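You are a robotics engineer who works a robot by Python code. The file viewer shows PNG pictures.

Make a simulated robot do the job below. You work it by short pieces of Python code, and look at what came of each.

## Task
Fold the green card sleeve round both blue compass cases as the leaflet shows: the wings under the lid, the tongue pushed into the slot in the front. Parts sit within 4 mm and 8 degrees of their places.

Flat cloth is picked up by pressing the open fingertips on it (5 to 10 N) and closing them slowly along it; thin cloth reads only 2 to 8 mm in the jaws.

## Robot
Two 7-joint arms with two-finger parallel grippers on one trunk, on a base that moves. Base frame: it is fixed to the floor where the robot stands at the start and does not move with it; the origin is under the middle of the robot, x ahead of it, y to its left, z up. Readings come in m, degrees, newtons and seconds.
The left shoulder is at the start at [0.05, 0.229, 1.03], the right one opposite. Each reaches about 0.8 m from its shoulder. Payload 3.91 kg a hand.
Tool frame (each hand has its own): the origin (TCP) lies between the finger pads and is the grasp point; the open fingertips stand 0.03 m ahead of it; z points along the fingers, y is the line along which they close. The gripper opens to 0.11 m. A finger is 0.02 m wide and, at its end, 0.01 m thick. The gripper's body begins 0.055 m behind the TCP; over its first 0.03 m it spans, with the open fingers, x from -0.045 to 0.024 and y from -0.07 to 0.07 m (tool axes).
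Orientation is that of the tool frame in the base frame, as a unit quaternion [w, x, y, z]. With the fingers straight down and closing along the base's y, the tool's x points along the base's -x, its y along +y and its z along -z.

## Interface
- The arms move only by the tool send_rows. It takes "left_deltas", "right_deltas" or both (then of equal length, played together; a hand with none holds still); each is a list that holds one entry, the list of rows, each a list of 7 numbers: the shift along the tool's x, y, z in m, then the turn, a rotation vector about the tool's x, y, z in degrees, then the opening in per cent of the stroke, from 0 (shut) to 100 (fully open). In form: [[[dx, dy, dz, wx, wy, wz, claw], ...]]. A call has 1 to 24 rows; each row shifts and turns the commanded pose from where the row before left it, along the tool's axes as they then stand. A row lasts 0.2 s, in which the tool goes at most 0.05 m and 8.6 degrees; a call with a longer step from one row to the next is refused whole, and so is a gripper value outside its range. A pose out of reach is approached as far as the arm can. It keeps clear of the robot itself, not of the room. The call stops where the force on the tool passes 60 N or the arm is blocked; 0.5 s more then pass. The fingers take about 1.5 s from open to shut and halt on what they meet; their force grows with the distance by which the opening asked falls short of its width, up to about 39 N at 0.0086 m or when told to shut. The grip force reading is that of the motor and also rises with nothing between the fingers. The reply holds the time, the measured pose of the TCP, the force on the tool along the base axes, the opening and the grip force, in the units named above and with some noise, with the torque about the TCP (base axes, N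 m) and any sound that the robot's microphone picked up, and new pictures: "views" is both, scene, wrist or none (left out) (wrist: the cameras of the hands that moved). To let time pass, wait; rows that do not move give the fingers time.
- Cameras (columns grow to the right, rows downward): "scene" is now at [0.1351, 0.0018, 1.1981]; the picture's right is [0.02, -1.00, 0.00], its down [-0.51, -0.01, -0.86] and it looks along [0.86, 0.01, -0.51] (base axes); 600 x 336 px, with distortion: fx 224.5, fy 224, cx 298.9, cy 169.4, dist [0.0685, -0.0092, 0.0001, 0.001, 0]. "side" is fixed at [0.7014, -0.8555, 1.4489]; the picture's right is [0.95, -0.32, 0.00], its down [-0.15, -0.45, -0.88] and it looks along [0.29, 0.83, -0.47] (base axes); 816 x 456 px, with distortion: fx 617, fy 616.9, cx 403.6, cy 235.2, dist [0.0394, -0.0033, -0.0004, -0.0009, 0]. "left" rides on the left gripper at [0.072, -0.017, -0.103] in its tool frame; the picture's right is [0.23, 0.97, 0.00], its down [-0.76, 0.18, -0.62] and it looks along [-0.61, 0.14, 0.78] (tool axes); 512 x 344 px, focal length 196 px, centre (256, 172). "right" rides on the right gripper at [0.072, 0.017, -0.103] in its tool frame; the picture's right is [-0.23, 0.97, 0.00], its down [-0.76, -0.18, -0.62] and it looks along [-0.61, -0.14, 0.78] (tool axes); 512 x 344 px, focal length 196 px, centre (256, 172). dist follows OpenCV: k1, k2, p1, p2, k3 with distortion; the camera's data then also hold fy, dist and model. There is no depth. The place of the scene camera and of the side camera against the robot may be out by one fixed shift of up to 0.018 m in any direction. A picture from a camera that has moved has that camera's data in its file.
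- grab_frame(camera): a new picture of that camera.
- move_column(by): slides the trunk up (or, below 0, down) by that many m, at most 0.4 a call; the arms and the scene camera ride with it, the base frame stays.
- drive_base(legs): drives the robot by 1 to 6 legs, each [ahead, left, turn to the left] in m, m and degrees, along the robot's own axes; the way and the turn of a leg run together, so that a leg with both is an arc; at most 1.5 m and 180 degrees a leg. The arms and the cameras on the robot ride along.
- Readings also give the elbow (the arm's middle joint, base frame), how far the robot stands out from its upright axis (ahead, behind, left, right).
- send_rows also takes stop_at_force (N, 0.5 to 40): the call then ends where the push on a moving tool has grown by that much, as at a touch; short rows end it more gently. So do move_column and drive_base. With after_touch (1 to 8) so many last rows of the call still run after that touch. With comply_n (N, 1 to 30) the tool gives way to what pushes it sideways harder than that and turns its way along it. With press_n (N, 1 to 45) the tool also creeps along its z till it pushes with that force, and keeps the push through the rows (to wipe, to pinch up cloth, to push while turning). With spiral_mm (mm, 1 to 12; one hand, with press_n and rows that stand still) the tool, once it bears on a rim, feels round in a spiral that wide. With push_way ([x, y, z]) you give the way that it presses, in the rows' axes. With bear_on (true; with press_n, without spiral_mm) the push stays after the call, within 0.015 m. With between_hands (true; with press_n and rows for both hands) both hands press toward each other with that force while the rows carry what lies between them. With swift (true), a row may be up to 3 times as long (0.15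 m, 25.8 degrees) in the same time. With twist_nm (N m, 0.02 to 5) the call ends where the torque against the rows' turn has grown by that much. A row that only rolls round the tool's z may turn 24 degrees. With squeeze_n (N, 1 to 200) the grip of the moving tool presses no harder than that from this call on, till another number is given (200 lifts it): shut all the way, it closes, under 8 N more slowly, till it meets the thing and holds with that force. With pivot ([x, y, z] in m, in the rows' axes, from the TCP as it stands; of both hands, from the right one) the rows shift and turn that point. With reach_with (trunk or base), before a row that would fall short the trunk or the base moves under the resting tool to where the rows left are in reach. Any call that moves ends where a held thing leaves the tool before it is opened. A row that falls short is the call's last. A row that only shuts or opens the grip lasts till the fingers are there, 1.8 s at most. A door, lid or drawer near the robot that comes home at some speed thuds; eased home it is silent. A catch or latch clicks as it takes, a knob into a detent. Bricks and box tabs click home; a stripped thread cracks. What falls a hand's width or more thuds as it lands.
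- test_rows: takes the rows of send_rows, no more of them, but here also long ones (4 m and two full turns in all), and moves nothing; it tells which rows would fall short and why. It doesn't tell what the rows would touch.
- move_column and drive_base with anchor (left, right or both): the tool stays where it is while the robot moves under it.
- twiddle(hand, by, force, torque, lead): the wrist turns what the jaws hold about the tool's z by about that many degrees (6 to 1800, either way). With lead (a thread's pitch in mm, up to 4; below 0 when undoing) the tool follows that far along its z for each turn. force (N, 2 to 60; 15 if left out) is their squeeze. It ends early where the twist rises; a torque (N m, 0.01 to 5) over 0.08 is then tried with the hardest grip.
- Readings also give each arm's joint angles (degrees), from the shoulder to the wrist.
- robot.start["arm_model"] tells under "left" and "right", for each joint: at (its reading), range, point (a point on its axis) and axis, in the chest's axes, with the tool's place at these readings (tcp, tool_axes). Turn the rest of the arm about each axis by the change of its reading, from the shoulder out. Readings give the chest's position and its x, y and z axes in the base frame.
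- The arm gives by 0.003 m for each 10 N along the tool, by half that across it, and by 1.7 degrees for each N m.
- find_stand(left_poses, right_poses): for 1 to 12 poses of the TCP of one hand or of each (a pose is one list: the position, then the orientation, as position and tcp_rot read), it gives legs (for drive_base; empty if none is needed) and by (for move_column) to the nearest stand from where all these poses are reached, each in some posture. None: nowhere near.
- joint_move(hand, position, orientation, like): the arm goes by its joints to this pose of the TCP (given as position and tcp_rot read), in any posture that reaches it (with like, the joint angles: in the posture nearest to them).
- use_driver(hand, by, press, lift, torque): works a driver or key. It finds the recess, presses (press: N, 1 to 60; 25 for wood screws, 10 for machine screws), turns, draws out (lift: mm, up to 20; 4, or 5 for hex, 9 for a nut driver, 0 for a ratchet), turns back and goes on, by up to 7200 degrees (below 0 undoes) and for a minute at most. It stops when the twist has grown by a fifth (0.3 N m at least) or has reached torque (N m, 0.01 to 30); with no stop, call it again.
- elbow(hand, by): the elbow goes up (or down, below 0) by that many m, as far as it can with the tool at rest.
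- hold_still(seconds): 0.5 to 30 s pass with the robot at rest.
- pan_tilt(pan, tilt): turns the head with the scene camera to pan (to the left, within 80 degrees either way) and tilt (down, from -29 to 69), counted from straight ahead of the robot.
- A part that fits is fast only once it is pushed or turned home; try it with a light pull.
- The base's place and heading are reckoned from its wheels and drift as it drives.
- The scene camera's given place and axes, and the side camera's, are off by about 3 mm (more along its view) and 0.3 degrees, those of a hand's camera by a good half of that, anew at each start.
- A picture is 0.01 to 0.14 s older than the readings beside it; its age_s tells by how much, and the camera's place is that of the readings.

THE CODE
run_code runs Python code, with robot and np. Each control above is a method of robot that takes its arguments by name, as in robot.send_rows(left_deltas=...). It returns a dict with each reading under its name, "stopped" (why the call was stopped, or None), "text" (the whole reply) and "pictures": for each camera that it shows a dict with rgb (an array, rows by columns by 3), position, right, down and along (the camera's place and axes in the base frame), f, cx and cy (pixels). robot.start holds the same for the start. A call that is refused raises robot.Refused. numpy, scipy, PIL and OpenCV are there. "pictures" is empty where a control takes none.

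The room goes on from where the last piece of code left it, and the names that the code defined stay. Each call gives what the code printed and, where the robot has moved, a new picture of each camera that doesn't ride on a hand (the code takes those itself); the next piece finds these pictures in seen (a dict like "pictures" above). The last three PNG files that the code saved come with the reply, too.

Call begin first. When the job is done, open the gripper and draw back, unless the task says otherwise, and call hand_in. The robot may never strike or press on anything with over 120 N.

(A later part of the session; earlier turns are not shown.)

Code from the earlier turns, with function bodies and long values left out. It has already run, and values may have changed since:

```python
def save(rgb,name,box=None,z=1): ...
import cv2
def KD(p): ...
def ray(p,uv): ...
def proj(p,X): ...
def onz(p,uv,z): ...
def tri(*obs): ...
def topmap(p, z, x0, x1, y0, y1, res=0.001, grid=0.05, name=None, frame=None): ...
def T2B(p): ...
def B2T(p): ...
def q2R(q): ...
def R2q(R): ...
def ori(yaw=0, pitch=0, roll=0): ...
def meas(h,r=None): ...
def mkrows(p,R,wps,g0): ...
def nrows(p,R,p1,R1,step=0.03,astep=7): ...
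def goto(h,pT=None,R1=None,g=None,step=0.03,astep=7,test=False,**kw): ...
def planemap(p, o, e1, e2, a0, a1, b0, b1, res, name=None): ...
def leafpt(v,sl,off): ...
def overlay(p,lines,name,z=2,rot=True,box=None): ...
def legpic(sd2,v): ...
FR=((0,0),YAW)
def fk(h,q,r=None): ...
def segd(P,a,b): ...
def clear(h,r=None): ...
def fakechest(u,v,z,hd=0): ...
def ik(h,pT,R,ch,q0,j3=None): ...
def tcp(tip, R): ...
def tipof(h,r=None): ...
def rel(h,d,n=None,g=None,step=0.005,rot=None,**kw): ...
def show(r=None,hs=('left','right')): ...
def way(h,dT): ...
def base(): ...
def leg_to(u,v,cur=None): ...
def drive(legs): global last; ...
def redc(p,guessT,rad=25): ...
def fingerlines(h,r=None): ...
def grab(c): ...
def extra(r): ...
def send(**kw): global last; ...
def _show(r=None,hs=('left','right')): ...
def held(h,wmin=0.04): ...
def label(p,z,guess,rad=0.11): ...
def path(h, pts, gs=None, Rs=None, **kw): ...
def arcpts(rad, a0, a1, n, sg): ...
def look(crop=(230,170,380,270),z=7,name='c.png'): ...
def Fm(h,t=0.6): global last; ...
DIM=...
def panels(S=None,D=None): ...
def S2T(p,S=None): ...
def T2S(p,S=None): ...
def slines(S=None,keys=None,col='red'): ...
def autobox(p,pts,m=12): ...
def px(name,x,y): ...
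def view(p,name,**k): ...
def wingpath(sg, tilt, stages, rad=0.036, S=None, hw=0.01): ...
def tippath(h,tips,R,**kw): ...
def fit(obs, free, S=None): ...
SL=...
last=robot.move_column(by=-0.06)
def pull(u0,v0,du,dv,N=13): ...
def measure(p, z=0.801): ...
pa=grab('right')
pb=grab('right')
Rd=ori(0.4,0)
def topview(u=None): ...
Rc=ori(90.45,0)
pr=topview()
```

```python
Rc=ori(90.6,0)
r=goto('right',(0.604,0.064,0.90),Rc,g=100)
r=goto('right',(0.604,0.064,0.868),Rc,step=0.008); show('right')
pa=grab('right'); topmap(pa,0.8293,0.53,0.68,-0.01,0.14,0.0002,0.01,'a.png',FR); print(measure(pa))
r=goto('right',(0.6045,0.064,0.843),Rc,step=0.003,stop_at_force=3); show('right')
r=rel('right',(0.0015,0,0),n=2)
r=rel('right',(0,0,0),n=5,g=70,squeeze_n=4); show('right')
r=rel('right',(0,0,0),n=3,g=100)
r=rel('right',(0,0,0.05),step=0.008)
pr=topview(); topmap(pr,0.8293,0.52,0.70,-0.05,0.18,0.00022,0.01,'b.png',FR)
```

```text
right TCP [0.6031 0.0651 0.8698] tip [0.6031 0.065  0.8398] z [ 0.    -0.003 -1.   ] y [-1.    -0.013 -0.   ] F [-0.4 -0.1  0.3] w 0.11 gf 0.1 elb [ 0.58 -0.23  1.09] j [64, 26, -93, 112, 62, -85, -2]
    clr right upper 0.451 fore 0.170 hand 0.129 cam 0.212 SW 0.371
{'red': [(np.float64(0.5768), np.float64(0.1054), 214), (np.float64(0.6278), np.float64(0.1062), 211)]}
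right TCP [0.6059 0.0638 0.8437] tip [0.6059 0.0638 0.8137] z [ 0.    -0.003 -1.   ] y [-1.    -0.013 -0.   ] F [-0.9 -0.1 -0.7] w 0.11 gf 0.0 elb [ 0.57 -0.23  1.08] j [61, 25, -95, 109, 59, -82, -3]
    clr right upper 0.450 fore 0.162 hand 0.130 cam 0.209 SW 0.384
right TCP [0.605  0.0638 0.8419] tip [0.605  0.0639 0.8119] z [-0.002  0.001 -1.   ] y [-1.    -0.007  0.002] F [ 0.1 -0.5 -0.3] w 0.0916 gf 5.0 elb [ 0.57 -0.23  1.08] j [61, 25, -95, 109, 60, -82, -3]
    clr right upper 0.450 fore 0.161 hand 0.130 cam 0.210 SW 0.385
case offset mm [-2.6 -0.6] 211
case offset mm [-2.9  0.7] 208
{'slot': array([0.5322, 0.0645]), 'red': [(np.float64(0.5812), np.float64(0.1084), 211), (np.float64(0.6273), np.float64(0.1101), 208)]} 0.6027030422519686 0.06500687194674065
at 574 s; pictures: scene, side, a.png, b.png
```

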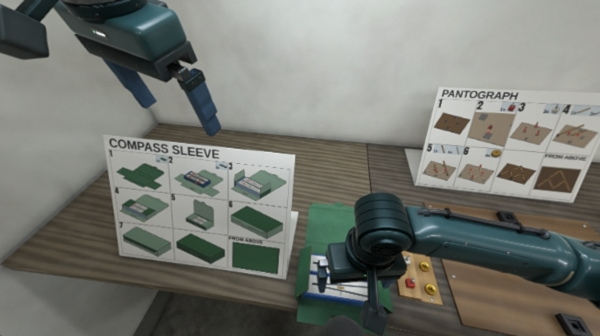

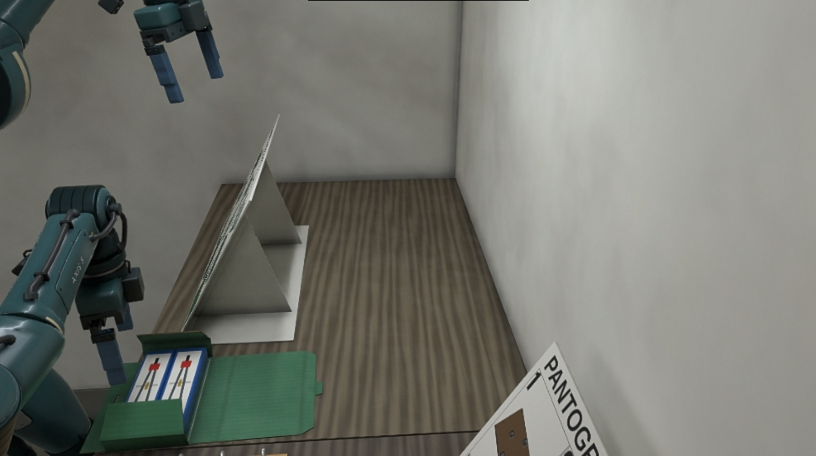

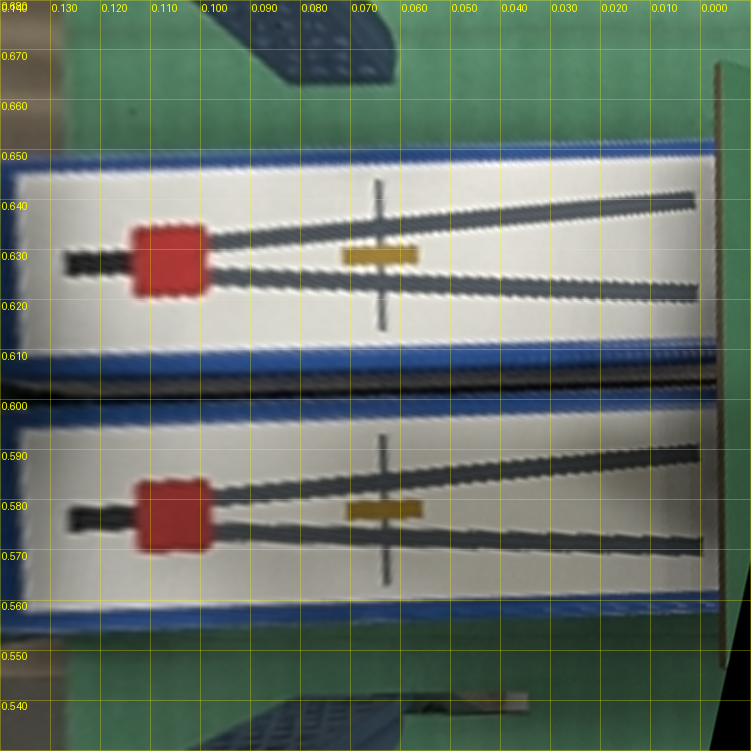

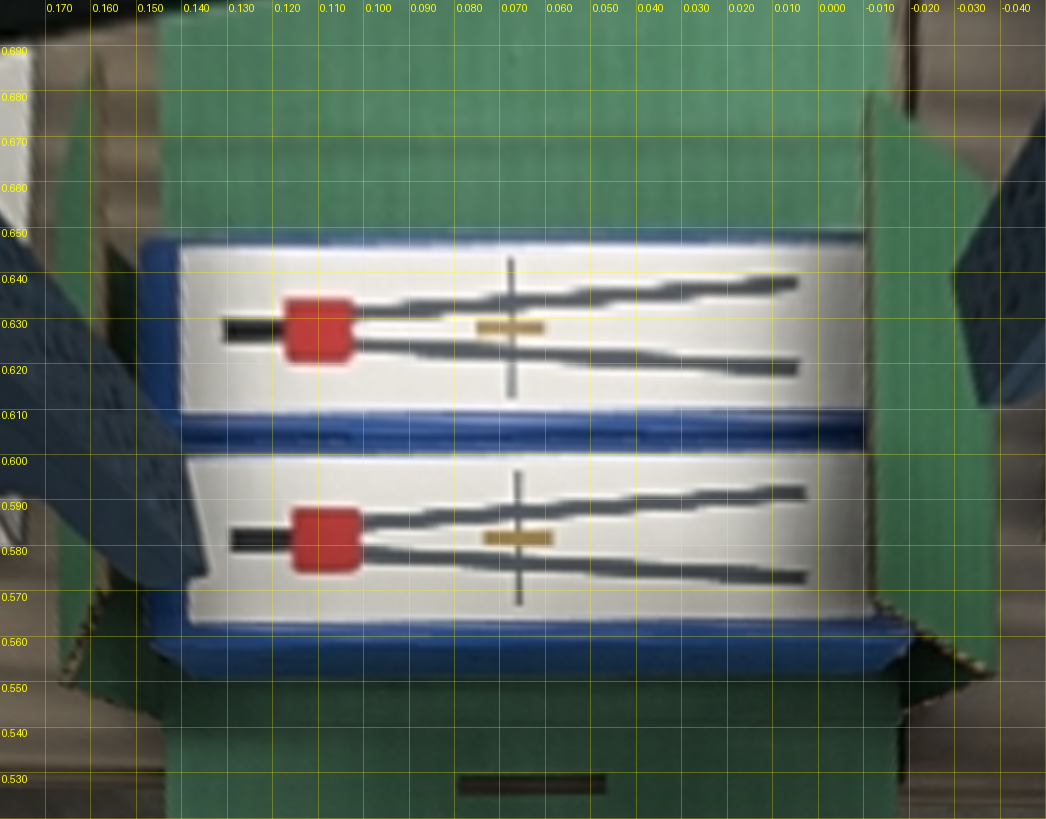

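```python
def settle(h,pT,R,tol=0.0006,it=4):
    for i in range(it):
        p,Rm=meas(h)
        if np.linalg.norm(B2T(p)-np.array(pT))<tol and (Rm.inv()*R).magnitude()<0.005: break
        goto(h,pT,R,step=0.003)
    return B2T(meas(h)[0])
r=goto('right',(0.606,0.064,0.90),Rc,g=100)
r=goto('right',(0.606,0.064,0.868),Rc,step=0.008)
r=goto('right',(0.6065,0.064,0.843),Rc,step=0.003,stop_at_force=3)
print(settle('right',(0.6078,0.064,0.843),Rc))
r=rel('right',(0,0,0),n=5,g=70,squeeze_n=4); show('right')
r=rel('right',(0,0,0),n=3,g=100)
r=rel('right',(0,0,0.05),step=0.008)
pr=topview(); topmap(pr,0.801,0.50,0.70,-0.05,0.18,0.00022,0.01,'b.png',FR)
```

```text
[0.607  0.0646 0.8421]
right TCP [0.6074 0.0646 0.8421] tip [0.6072 0.0645 0.8121] z [-0.005 -0.006 -1.   ] y [-1.    -0.006  0.005] F [0.6 0.4 0.4] w 0.0916 gf 4.5 elb [ 0.57 -0.23  1.08] j [62, 25, -95, 108, 60, -82, -3]
    clr right upper 0.448 fore 0.159 hand 0.130 cam 0.208 SW 0.387
case offset mm [-1.  -0.3] 211
case offset mm [-0.9  1.1] 208
{'slot': array([0.5316, 0.0629]), 'red': [(np.float64(0.5822), np.float64(0.1072), 211), (np.float64(0.6287), np.float64(0.1089), 208)]} 0.6020957361112246 0.0634333174868572
at 595 s; pictures: scene, side, b.png
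```

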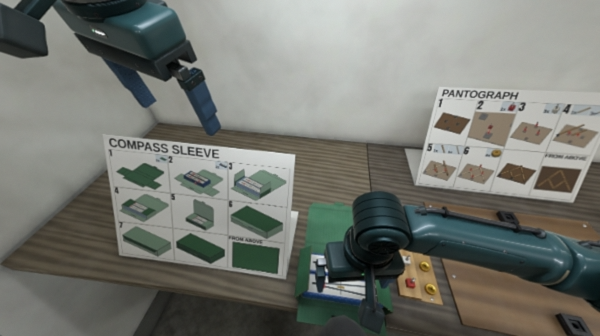

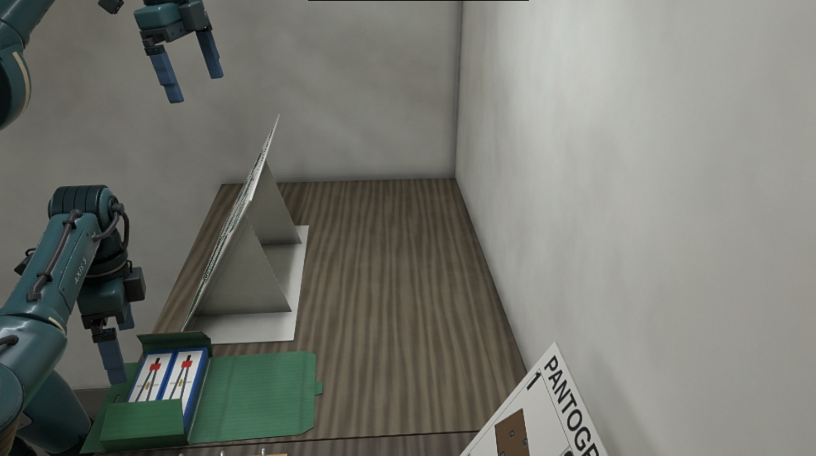

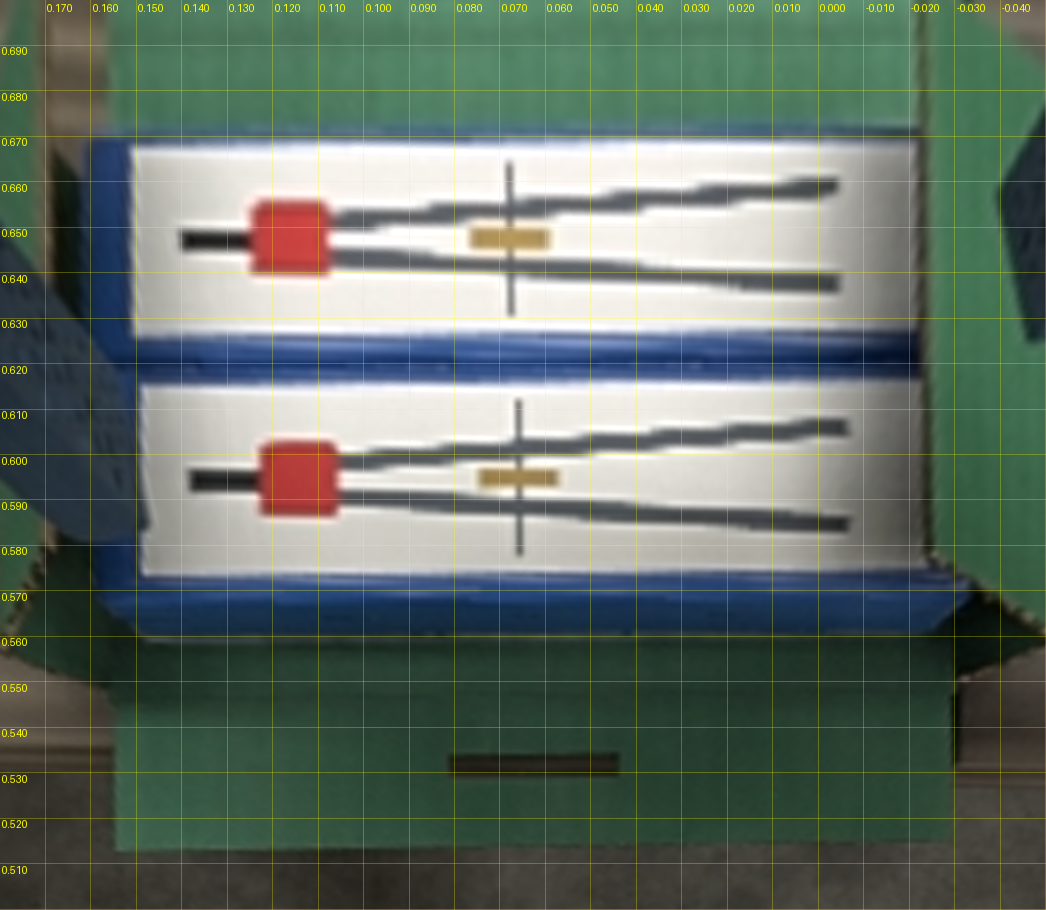

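```python
qL=[60,30,-90,110,60,-60,30]; qR=list(last['right_joint angles'])
for (u,v,z) in ((0.10,0.03,1.15),(0.05,0.03,1.10),(0.13,0.05,1.21)):
    ch=fakechest(u,v,z,0); print('---',u,v,z)
    for tip,R in (((0.505,0.063,0.785),ori(0,55)),((0.575,0.063,0.832),ori(0,45)),((0.53,0.063,0.82),ori(0,40))):
        print(' L',ik('left',tcp(tip,R),R,ch,qL,-80))
    for tip,R in (((0.61,0.063,0.83),ori(90,0)),((0.80,0.063,0.87),ori(0,15)),((0.60,0.063,0.84),ori(90,-15))):
        print(' R',ik('right',tcp(tip,R),R,ch,qR,-90))
```

```text
--- 0.1 0.03 1.15
 L {'q': array([ 26.,  23., -80., 117., -25., -89.,  80.]), 'err': 0.0, 'E': array([0.283, 0.36 , 0.888]), 'up': 0.31, 'fore': 0.29, 'SW': 0.355}
 L {'q': array([ 49.,  22., -80., 113.,   8., -91.,  81.]), 'err': 0.0, 'E': array([0.375, 0.359, 0.961]), 'up': 0.258, 'fore': 0.244, 'SW': 0.371}
 L {'q': array([ 46.,  23., -80., 118.,  10., -97.,  82.]), 'err': 0.0, 'E': array([0.363, 0.36 , 0.947]), 'up': 0.262, 'fore': 0.261, 'SW': 0.348}
 R {'q': array([ 78.,   2., -90.,  64.,  79., -84., -28.]), 'err': 0.0, 'E': array([ 0.454, -0.192,  1.084]), 'up': 0.462, 'fore': 0.166, 'SW': 0.539}
 R {'q': array([ 83., -20., -90.,   8.,  79., -65.,  29.]), 'err': 0.0231, 'E': array([ 0.433, -0.075,  1.114]), 'up': 0.393, 'fore': 0.153, 'SW': 0.611}
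 R {'q': array([ 79.,  -5., -90.,  45.,  93., -93., -40.]), 'err': 0.0, 'E': array([ 0.452, -0.153,  1.092]), 'up': 0.433, 'fore': 0.146, 'SW': 0.579}
--- 0.05 0.03 1.1
 L {'q': array([ 40.,  23., -80., 117., -11., -92.,  80.]), 'err': 0.0, 'E': array([0.291, 0.36 , 0.877]), 'up': 0.299, 'fore': 0.286, 'SW': 0.353}
 L {'q': array([ 61.,  22., -80., 108.,  20., -89.,  80.]), 'err': 0.0, 'E': array([0.361, 0.357, 0.962]), 'up': 0.271, 'fore': 0.248, 'SW': 0.391}
 L {'q': array([ 59.,  22., -80., 114.,  23., -95.,  82.]), 'err': 0.0, 'E': array([0.354, 0.359, 0.952]), 'up': 0.272, 'fore': 0.265, 'SW': 0.366}
 R {'q': array([ 84.,  -4., -90.,  47.,  86., -86., -39.]), 'err': 0.0, 'E': array([ 0.406, -0.157,  1.07 ]), 'up': 0.454, 'fore': 0.166, 'SW': 0.576}
 R {'q': array([ 87., -18., -90.,   8.,  82., -63.,  27.]), 'err': 0.0478, 'E': array([ 0.388, -0.082,  1.086]), 'up': 0.416, 'fore': 0.176, 'SW': 0.611}
 R {'q': array([ 85., -21., -90.,   8.,  95., -98., -61.]), 'err': 0.0032, 'E': array([ 0.38 , -0.067,  1.076]), 'up': 0.407, 'fore': 0.15, 'SW': 0.611}
--- 0.13 0.05 1.21
 L {'q': array([ 16.,  18., -80., 107., -35., -83.,  83.]), 'err': 0.0, 'E': array([0.268, 0.358, 0.923]), 'up': 0.335, 'fore': 0.298, 'SW': 0.396}
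 L {'q': array([ 38.,  18., -80., 108.,  -4., -88.,  81.]), 'err': 0.0, 'E': array([0.366, 0.359, 0.974]), 'up': 0.273, 'fore': 0.249, 'SW': 0.392}
 L {'q': array([ 33.,  19., -80., 112.,  -3., -93.,  80.]), 'err': 0.0, 'E': array([0.347, 0.36 , 0.961]), 'up': 0.282, 'fore': 0.269, 'SW': 0.373}
 R {'q': array([ 70.,   7., -90.,  71.,  71., -81., -24.]), 'err': 0.0, 'E': array([ 0.471, -0.198,  1.102]), 'up': 0.464, 'fore': 0.166, 'SW': 0.519}
 R {'q': array([ 77., -19., -90.,   8.,  76., -63.,  30.]), 'err': 0.0085, 'E': array([ 0.459, -0.059,  1.145]), 'up': 0.377, 'fore': 0.14, 'SW': 0.611}
 R {'q': array([ 72.,   2., -90.,  56.,  87., -88., -36.]), 'err': 0.0, 'E': array([ 0.475, -0.169,  1.113]), 'up': 0.441, 'fore': 0.146, 'SW': 0.558}
at 595 s; pictures: none, as the robot has not moved
```

```python
r=goto('right',(0.60,-0.02,0.97),ori(50,0))
drive([leg_to(0.13,0.05)])
last=robot.pan_tilt(pan=0,tilt=45)
r=goto('left',(0.45,0.22,1.08),ori(0,25)); show()
r=goto('right',(0.62,-0.02,0.97),ori(90.5,0),g=30)
r=goto('left',(0.45,0.12,0.93),ori(0,45),g=60); 
r=goto('left',(0.47,0.065,0.86),ori(0,50)); show()
pl=grab('left'); view(pl,'a.png',keys=['F','slot','base','R1','L1'],m=30)
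topmap(pl,0.801,0.48,0.62,-0.07,0.2,0.00025,0.01,'b.png',FR)
```

```text
base [0.127  0.0548 0.1   ] chest [0.1299 0.0525 1.2165] None
  !! ['left hand out of reach, approached as far as the arm can: row 5 (row 5: joint 4 at its end (1 is at the shoulder); short by 0.007 m and 1.0 degrees)']
left TCP [0.4632 0.2313 1.1074] tip [0.4742 0.2313 1.0795] z [ 0.369 -0.001 -0.929] y [0.066 0.998 0.025] F [-0.  -0.3  0.7] w 0.1099 gf 0.1 elb [0.33 0.51 1.37] j [139, 50, -123, 143, 91, -69, 83]
right TCP [ 0.4598 -0.0824  0.9703] tip [ 0.4598 -0.0823  0.9403] z [ 0.002  0.004 -1.   ] y [-0.766  0.643  0.001] F [ 0.6 -0.7 -0.2] w 0.1098 gf 0.1 elb [ 0.4  -0.38  1.13] j [66, 43, -77, 128, 74, -97, 32]
    clr left upper 0.510 fore 0.406 hand 0.255 cam 0.382 SW 0.228
    clr right upper 0.643 fore 0.399 hand 0.337 cam 0.436 SW 0.300
  !! ['left hand out of reach, approached as far as the arm can: row 1 (row 1: joint 4 at its end (1 is at the shoulder); short by 0.026 m and 3.0 degrees)']
  !! ['left hand out of reach, approached as far as the arm can: row 1 (row 1: joint 4 at its end (1 is at the shoulder); short by 0.025 m and 3.0 degrees)']
left TCP [0.4667 0.2249 1.1028] tip [0.4782 0.2247 1.0751] z [ 0.383 -0.006 -0.924] y [0.067 0.998 0.021] F [ 1.3 -0.5 -0.6] w 0.0655 gf 0.0 elb [0.33 0.5  1.37] j [138, 49, -124, 143, 89, -68, 85]
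right TCP [ 0.6195 -0.0212  0.9691] tip [ 0.6194 -0.0213  0.9391] z [-0.001 -0.004 -1.   ] y [-1.    -0.013  0.001] F [ 0.8  0.6 -0.2] w 0.0547 gf 0.4 elb [ 0.46 -0.28  1.14] j [75, 22, -79, 86, 75, -94, -28]
    clr left upper 0.507 fore 0.402 hand 0.250 cam 0.376 SW 0.227
    clr right upper 0.545 fore 0.262 hand 0.222 cam 0.306 SW 0.470
at 605 s; pictures: scene, side, a.png, b.png
```

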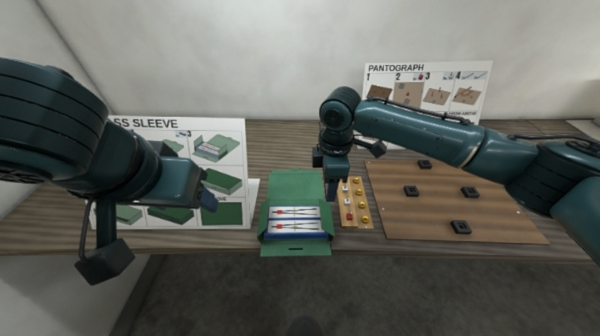

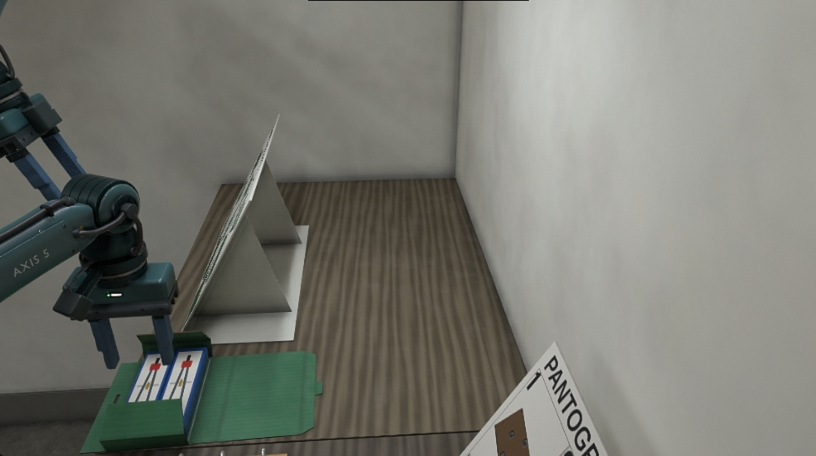

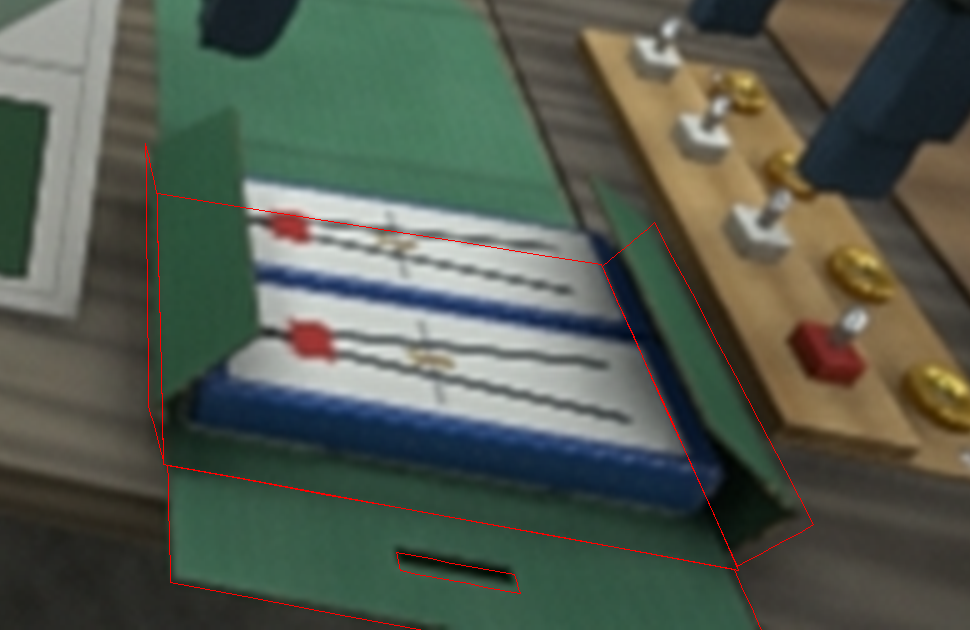

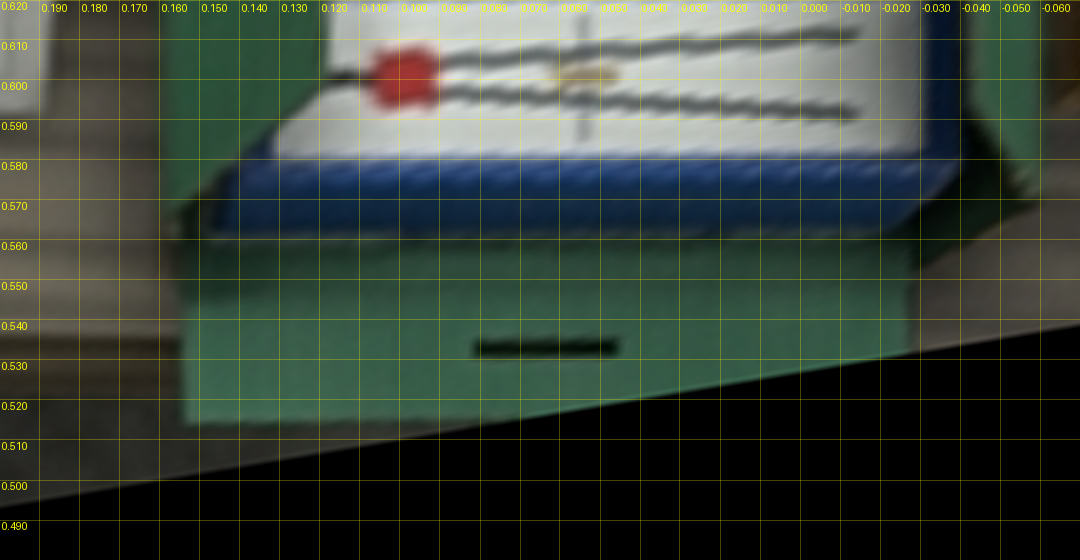

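```python
r=goto('left',(0.49,0.21,1.05),ori(0,15)); 
r=goto('left',(0.49,0.14,0.92),ori(0,15)); show('left')
r=goto('left',(0.47,0.09,0.86),ori(0,35)); show('left')
r=goto('left',(0.465,0.064,0.845),ori(0,52)); show('left')
pl=grab('left'); view(pl,'a.png',keys=['F','slot','base','R1','L1'],m=30)
```

```text
left TCP [0.4897 0.1375 0.919 ] tip [0.4974 0.1376 0.89  ] z [ 0.255  0.003 -0.967] y [-0.002  1.     0.003] F [-0.1  0.2 -0.5] w 0.0655 gf 0.1 elb [0.47 0.38 1.27] j [103, 22, -127, 124, 64, -60, 109]
    clr left upper 0.337 fore 0.279 hand 0.150 cam 0.268 SW 0.318
left TCP [0.4699 0.0896 0.8616] tip [0.4872 0.0895 0.8371] z [ 0.577 -0.001 -0.817] y [ 0.     1.    -0.001] F [-0.3 -0.3 -0.1] w 0.0655 gf 0.1 elb [0.49 0.31 1.18] j [85, 8, -130, 122, 31, -82, 133]
    clr left upper 0.270 fore 0.270 hand 0.163 cam 0.272 SW 0.330
left TCP [0.4663 0.0637 0.8447] tip [0.4899 0.0637 0.8262] z [ 0.788  0.    -0.615] y [0. 1. 0.] F [-0.4  1.4 -0.2] w 0.0655 gf 0.1 elb [0.48 0.27 1.11] j [73, 0, -133, 115, 15, -99, 138]
    clr left upper 0.251 fore 0.251 hand 0.179 cam 0.278 SW 0.361
at 611 s; pictures: scene, side, a.png
```

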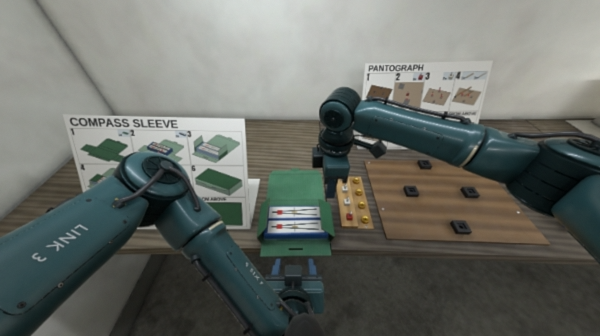

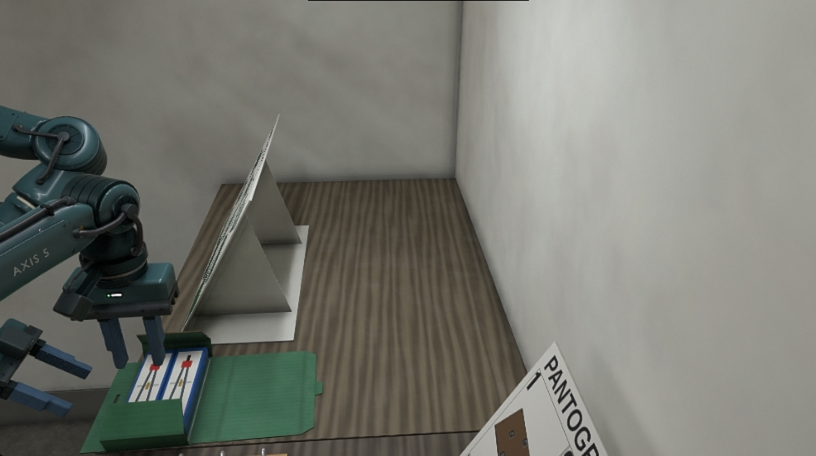

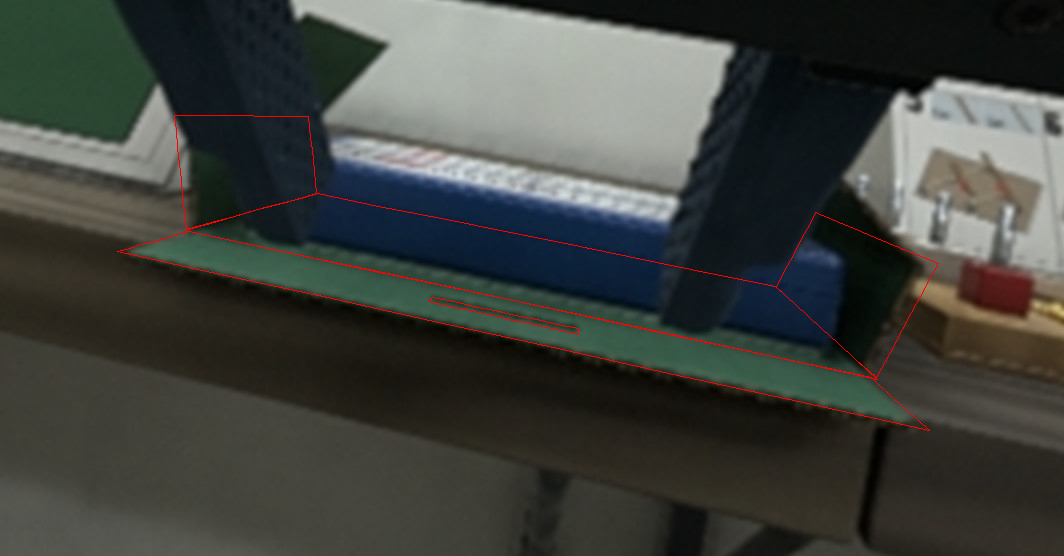

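```python
last=robot.elbow(hand='left',by=-0.10); show('left')
Rc=ori(90.5,0)
r=goto('right',tcp((0.605,0.060,0.89),Rc),Rc,g=27)
r=goto('right',tcp((0.605,0.060,0.838),Rc),Rc,step=0.01)
r=rel('right',(0,0,-0.012),step=0.001,stop_at_force=2.5)
r=rel('right',(0,0,0),n=4,press_n=12,bear_on=True); show('right')
PA=52; RA=ori(0.45,PA)
def cornertip(xz,pitch,y=0):  # tip centre for the far/upper corner at sleeve (x,z)
    return S2T((xz[0]-0.01*np.cos(np.radians(pitch)),y,xz[1]-0.01*np.sin(np.radians(pitch))))
def frontpath(angles,pitch,r=0.0255):
    out=[]; sl=90-pitch
    for a in angles:
        e=np.array([-np.cos(np.radians(a)),np.sin(np.radians(a))]); n=np.array([np.sin(np.radians(a)),np.cos(np.radians(a))])
        c=e*DIM['fw']+(DIM['fw']-r)*np.array([np.cos(np.radians(sl)),-np.sin(np.radians(sl))]) if a<sl else e*r
        c=c-n*0.0008
        out.append(cornertip((c[0]-DIM['bx'],c[1]),pitch))
    return out
fp=frontpath(np.linspace(-15,105,25),PA); print(np.array(fp)[[0,3,10,20,24]])
r=goto('left',tcp(fp[0]+(-0.025,0,0.03),RA),RA,step=0.01)
r=goto('left',tcp(fp[0]+(-0.025,0,0),RA),RA,step=0.01)
r=goto('left',tcp(fp[0],RA),RA,step=0.005); show('left')
r=tippath('left',fp[1:14],RA); print(Fm('left'))
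pl=grab('left'); view(pl,'a.png',S=dict(SL,F=50),keys=['F','slot'],m=30)
r=tippath('left',fp[14:],RA); print(Fm('left')); show()
pl=grab('left'); view(pl,'b.png',S=dict(SL,F=105),keys=['F','slot'],m=30)
```

```text
left TCP [0.4659 0.064  0.845 ] tip [0.4895 0.064  0.8265] z [ 0.787  0.    -0.618] y [0.003 1.    0.003] F [-0.9  0.3  0.4] w 0.0655 gf 0.0 elb [0.41 0.35 1.02] j [50, 15, -111, 115, -7, -101, 109]
    clr left upper 0.256 fore 0.256 hand 0.179 cam 0.278 SW 0.360
  !! ["stopped in row 13 (right hand): the force on the tool changed by as much as was asked; the commanded pose now lies on the row's line, as far along as "]
right TCP [0.6059 0.0589 0.859 ] tip [0.606  0.0589 0.829 ] z [ 0.003  0.    -1.   ] y [-1.    -0.013 -0.003] F [-3.  -2.8 13.3] w 0.0288 gf 0.0 elb [ 0.46 -0.2   1.09] j [65, 8, -85, 72, 66, -83, -25]
    clr right upper 0.469 fore 0.172 hand 0.137 cam 0.216 SW 0.515
[[0.5156 0.0628 0.7781]
 [0.5142 0.0627 0.7867]
 [0.5198 0.0628 0.8061]
 [0.5384 0.0629 0.8178]
 [0.5473 0.063  0.8173]]
left TCP [0.4942 0.0628 0.7974] tip [0.518  0.0626 0.779 ] z [ 0.79  -0.006 -0.613] y [ 0.002  1.    -0.008] F [ 0.1 -0.1 -0.2] w 0.0655 gf 0.0 elb [0.4  0.34 1.01] j [48, 14, -112, 103, -9, -91, 112]
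    clr left upper 0.259 fore 0.259 hand 0.159 cam 0.249 SW 0.408
[-4.061   0.8989 -2.3   ]
[-2.6466  0.2361  1.8   ]
left TCP [0.5236 0.0612 0.8364] tip [0.5473 0.0613 0.8179] z [ 0.788  0.005 -0.616] y [-0.006  1.    -0.001] F [-2.6  0.2  1.8] w 0.0658 gf 0.1 elb [0.42 0.35 1.03] j [53, 15, -108, 107, -3, -91, 108]
right TCP [0.606  0.06   0.8591] tip [0.6061 0.0601 0.8291] z [ 0.002  0.003 -1.   ] y [-1.    -0.011 -0.002] F [ 0.3 -1.4 10.9] w 0.0288 gf 0.0 elb [ 0.46 -0.2   1.09] j [65, 8, -85, 72, 66, -83, -26]
    clr left upper 0.254 fore 0.254 hand 0.149 cam 0.230 SW 0.395
    clr right upper 0.467 fore 0.170 hand 0.135 cam 0.216 SW 0.517
at 630 s; pictures: scene, side, a.png, b.png
```

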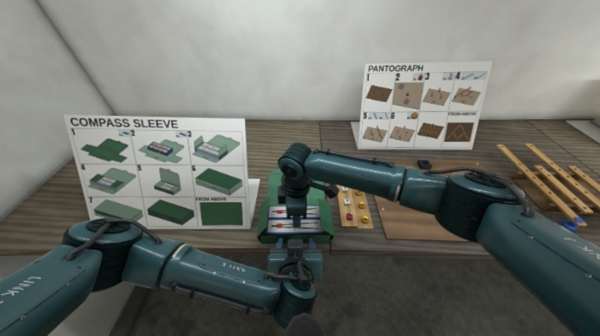

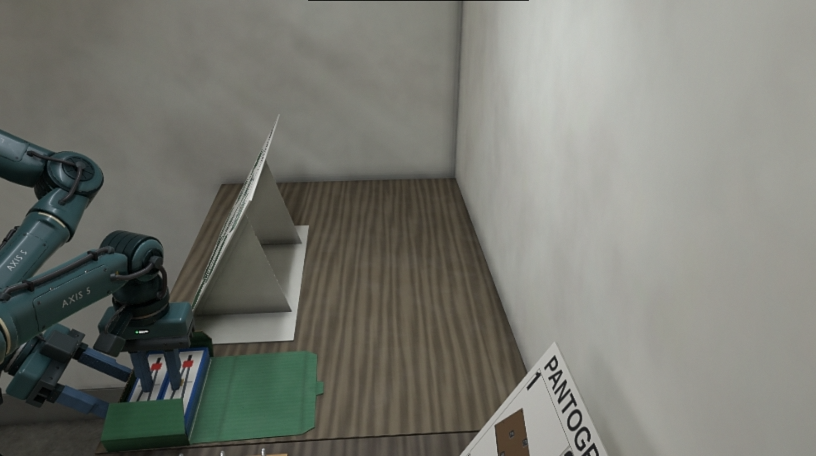

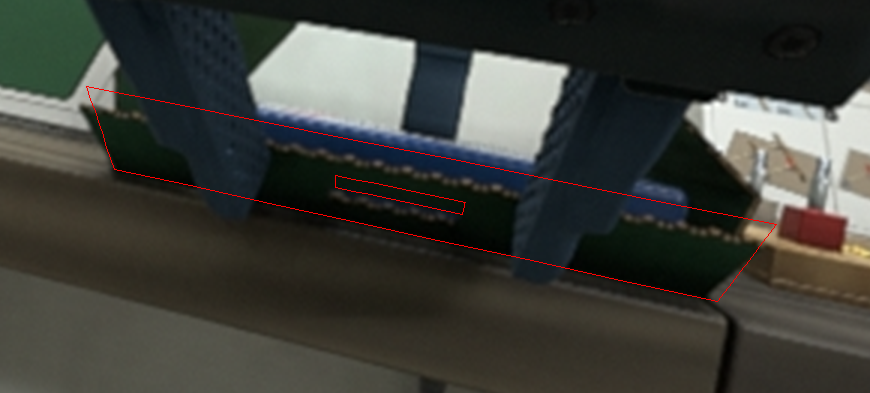

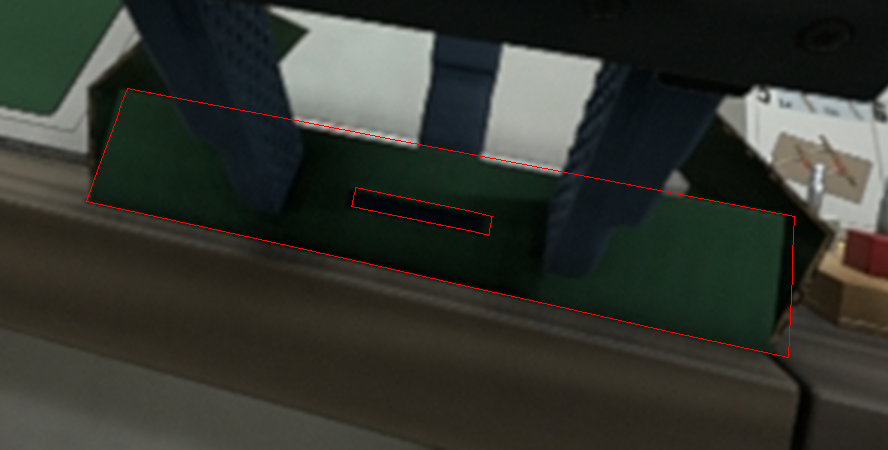

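```python
r=rel('left',(-0.04,0,0.0),step=0.005)
pl=grab('left')
r=rel('right',(0,0,0.06),step=0.01)
r=goto('left',(0.44,0.065,0.84),RA)
r=goto('right',(0.61,0.05,0.93),ori(12,0),g=100); r=rel('right',(0,0,0),n=3); show()
pr=grab('right'); view(pr,'a.png',S=dict(SL,F=85),keys=['F','slot','base','R1','R2','L1','L2','B1'],m=8)
topmap(pr,0.801,0.50,0.76,-0.06,0.19,0.00025,0.01,'b.png',FR); print(measure(pr))
view(pl,'c.png',S=dict(SL,F=85),keys=['F','slot'],m=30)
```

```text
left TCP [0.4397 0.0674 0.8411] tip [0.4633 0.0672 0.8226] z [ 0.788 -0.007 -0.616] y [ 0.001  1.    -0.011] F [ 0.6  0.1 -0.2] w 0.0659 gf 0.0 elb [0.4  0.34 1.01] j [48, 14, -113, 116, -10, -104, 111]
right TCP [0.6102 0.0496 0.9308] tip [0.6102 0.0496 0.9008] z [-0.     0.002 -1.   ] y [-0.209  0.978  0.002] F [ 0.4  0.2 -0.1] w 0.1096 gf 0.1 elb [ 0.46 -0.21  1.1 ] j [66, 10, -74, 79, 64, -95, 52]
    clr left upper 0.258 fore 0.258 hand 0.194 cam 0.299 SW 0.354
    clr right upper 0.479 fore 0.200 hand 0.152 cam 0.222 SW 0.496
{'slot': array([0.5441, 0.0669]), 'red': [(np.float64(0.5844), np.float64(0.1087), 213), (np.float64(0.631), np.float64(0.1102), 203)]}
at 639 s; pictures: scene, side, a.png, b.png, c.png
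```

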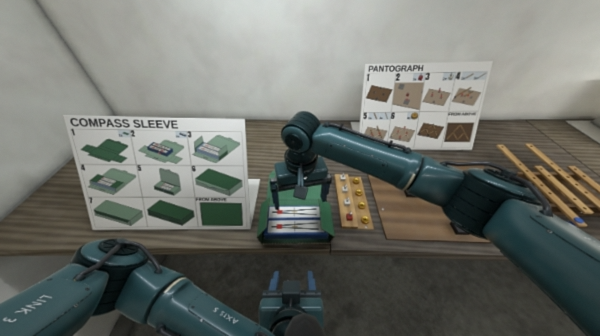

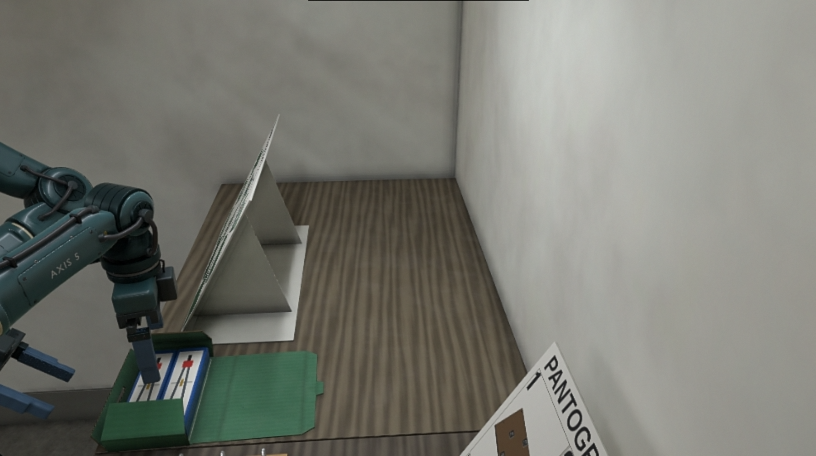

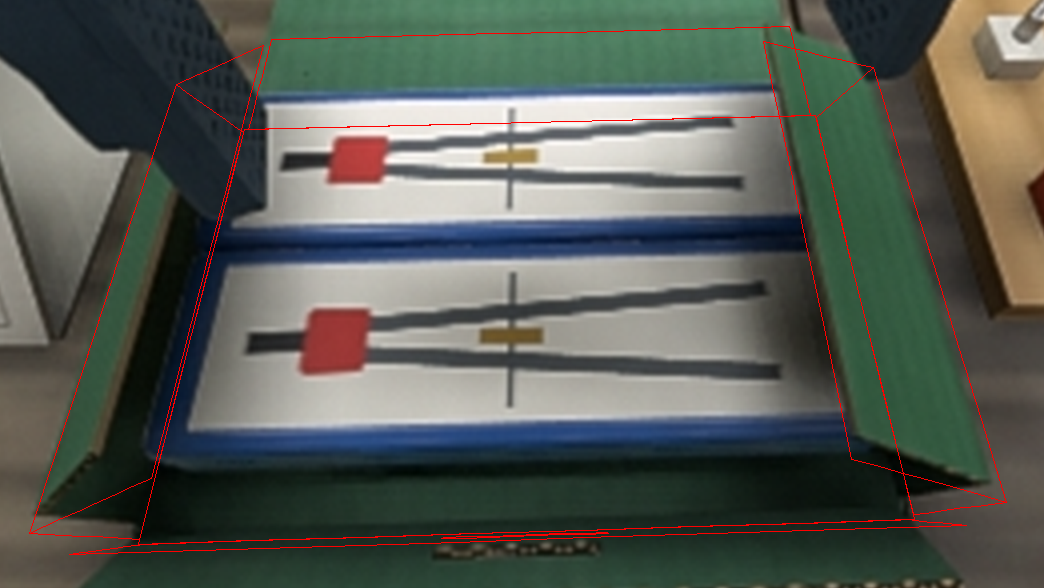

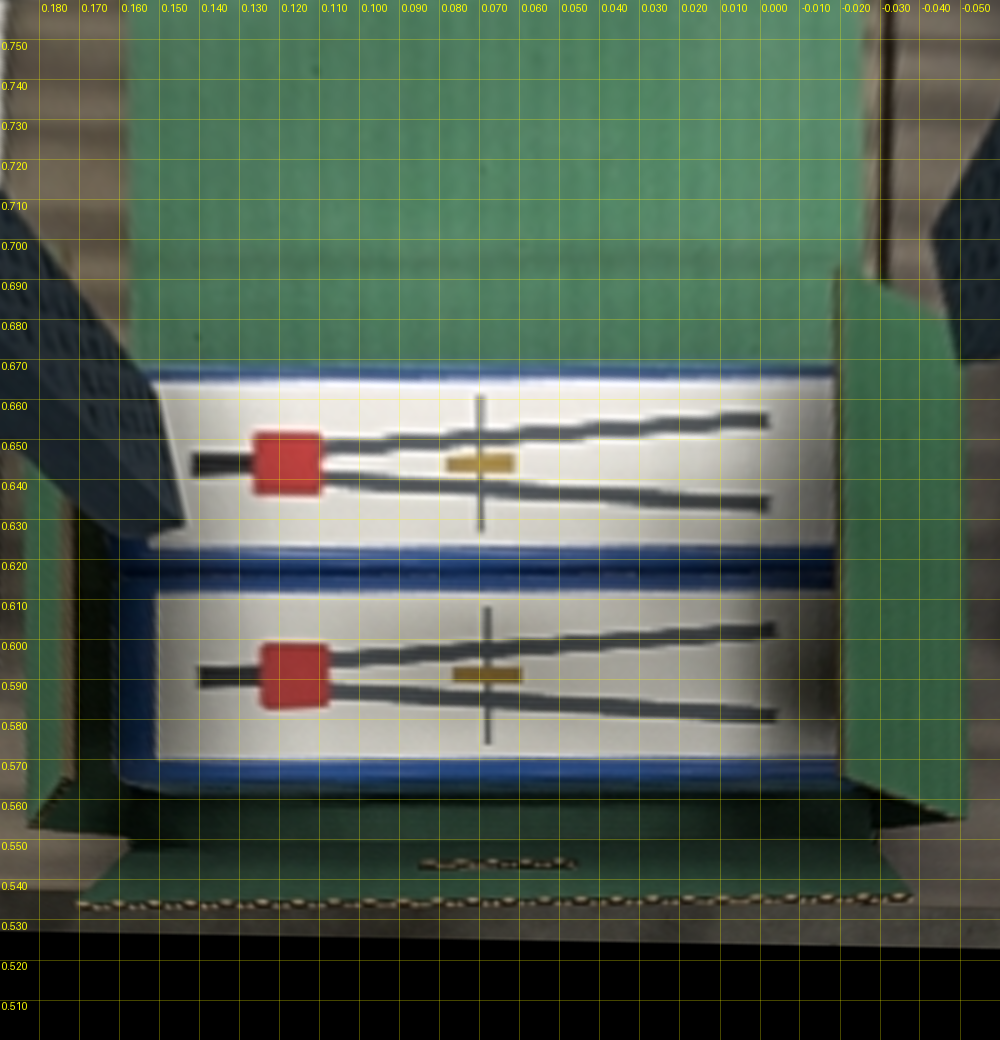

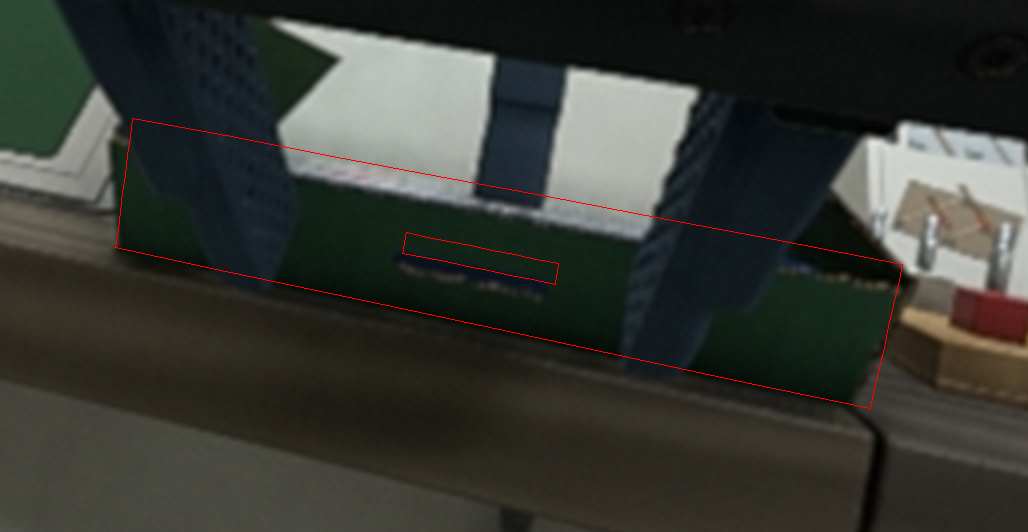

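```python
SL.update(u=0.6058,v=0.0655,yaw=0.45,F=61)
def holdcases(N=20,x=0.0):
    goto('right',tcp((SL['u']+x,SL['v']-0.004,0.89),Rc),Rc,g=27); rel('right',(0,0,0),n=2)
    goto('right',tcp((SL['u']+x,SL['v']-0.004,0.838),Rc),Rc,step=0.01)
    rel('right',(0,0,-0.012),step=0.001,stop_at_force=2.5)
    rel('right',(0,0,0),n=5,press_n=N,bear_on=True); show('right')
holdcases(20,0.004)
fp=frontpath(np.linspace(50,110,16),PA,r=0.027)
r=goto('left',tcp(fp[0]+(-0.01,0,0),RA),RA,step=0.01)
r=goto('left',tcp(fp[0],RA),RA,step=0.004)
r=tippath('left',fp[1:],RA); print(Fm('left',1),tipof('left'),fp[-1])
print(Fm('left',10))
pl=grab('left'); view(pl,'b.png',S=dict(SL,F=110),keys=['F','slot'],m=30)
ps=grab('scene'); view(ps,'a.png',S=dict(SL,F=110),keys=['F','slot','base'],m=10)
r=rel('left',(-0.04,0,0.0),step=0.005)
r=rel('right',(0,0,0.06),step=0.01)
r=goto('left',(0.44,0.065,0.84),RA)
r=goto('right',(0.61,0.05,0.93),ori(12,0),g=100); r=rel('right',(0,0,0),n=3)
pr=grab('right'); topmap(pr,0.801,0.50,0.76,-0.06,0.19,0.00025,0.01,'c.png',FR); print(measure(pr),B2T(pr['position']))
```

```text
!! ["stopped in row 12 (right hand): the force on the tool changed by as much as was asked; the commanded pose now lies on the row's line, as far along as "]
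right TCP [0.6101 0.0607 0.8582] tip [0.61   0.0606 0.8282] z [-0.001 -0.002 -1.   ] y [-1.    -0.01   0.001] F [-3.2 -4.4 20.2] w 0.0309 gf 1.1 elb [ 0.46 -0.2   1.09] j [65, 7, -85, 70, 66, -83, -27]
    clr right upper 0.464 fore 0.167 hand 0.135 cam 0.213 SW 0.520
[-3.4457  0.1299  0.3   ] [0.5528 0.0645 0.8178] [0.5536 0.0651 0.8181]
[-3.9691  1.3366  0.3   ]
{'red': [(np.float64(0.5834), np.float64(0.1091), 210), (np.float64(0.6296), np.float64(0.1107), 216)]} [0.5366 0.055  1.0337]
at 674 s; pictures: scene, side, b.png, a.png, c.png
```

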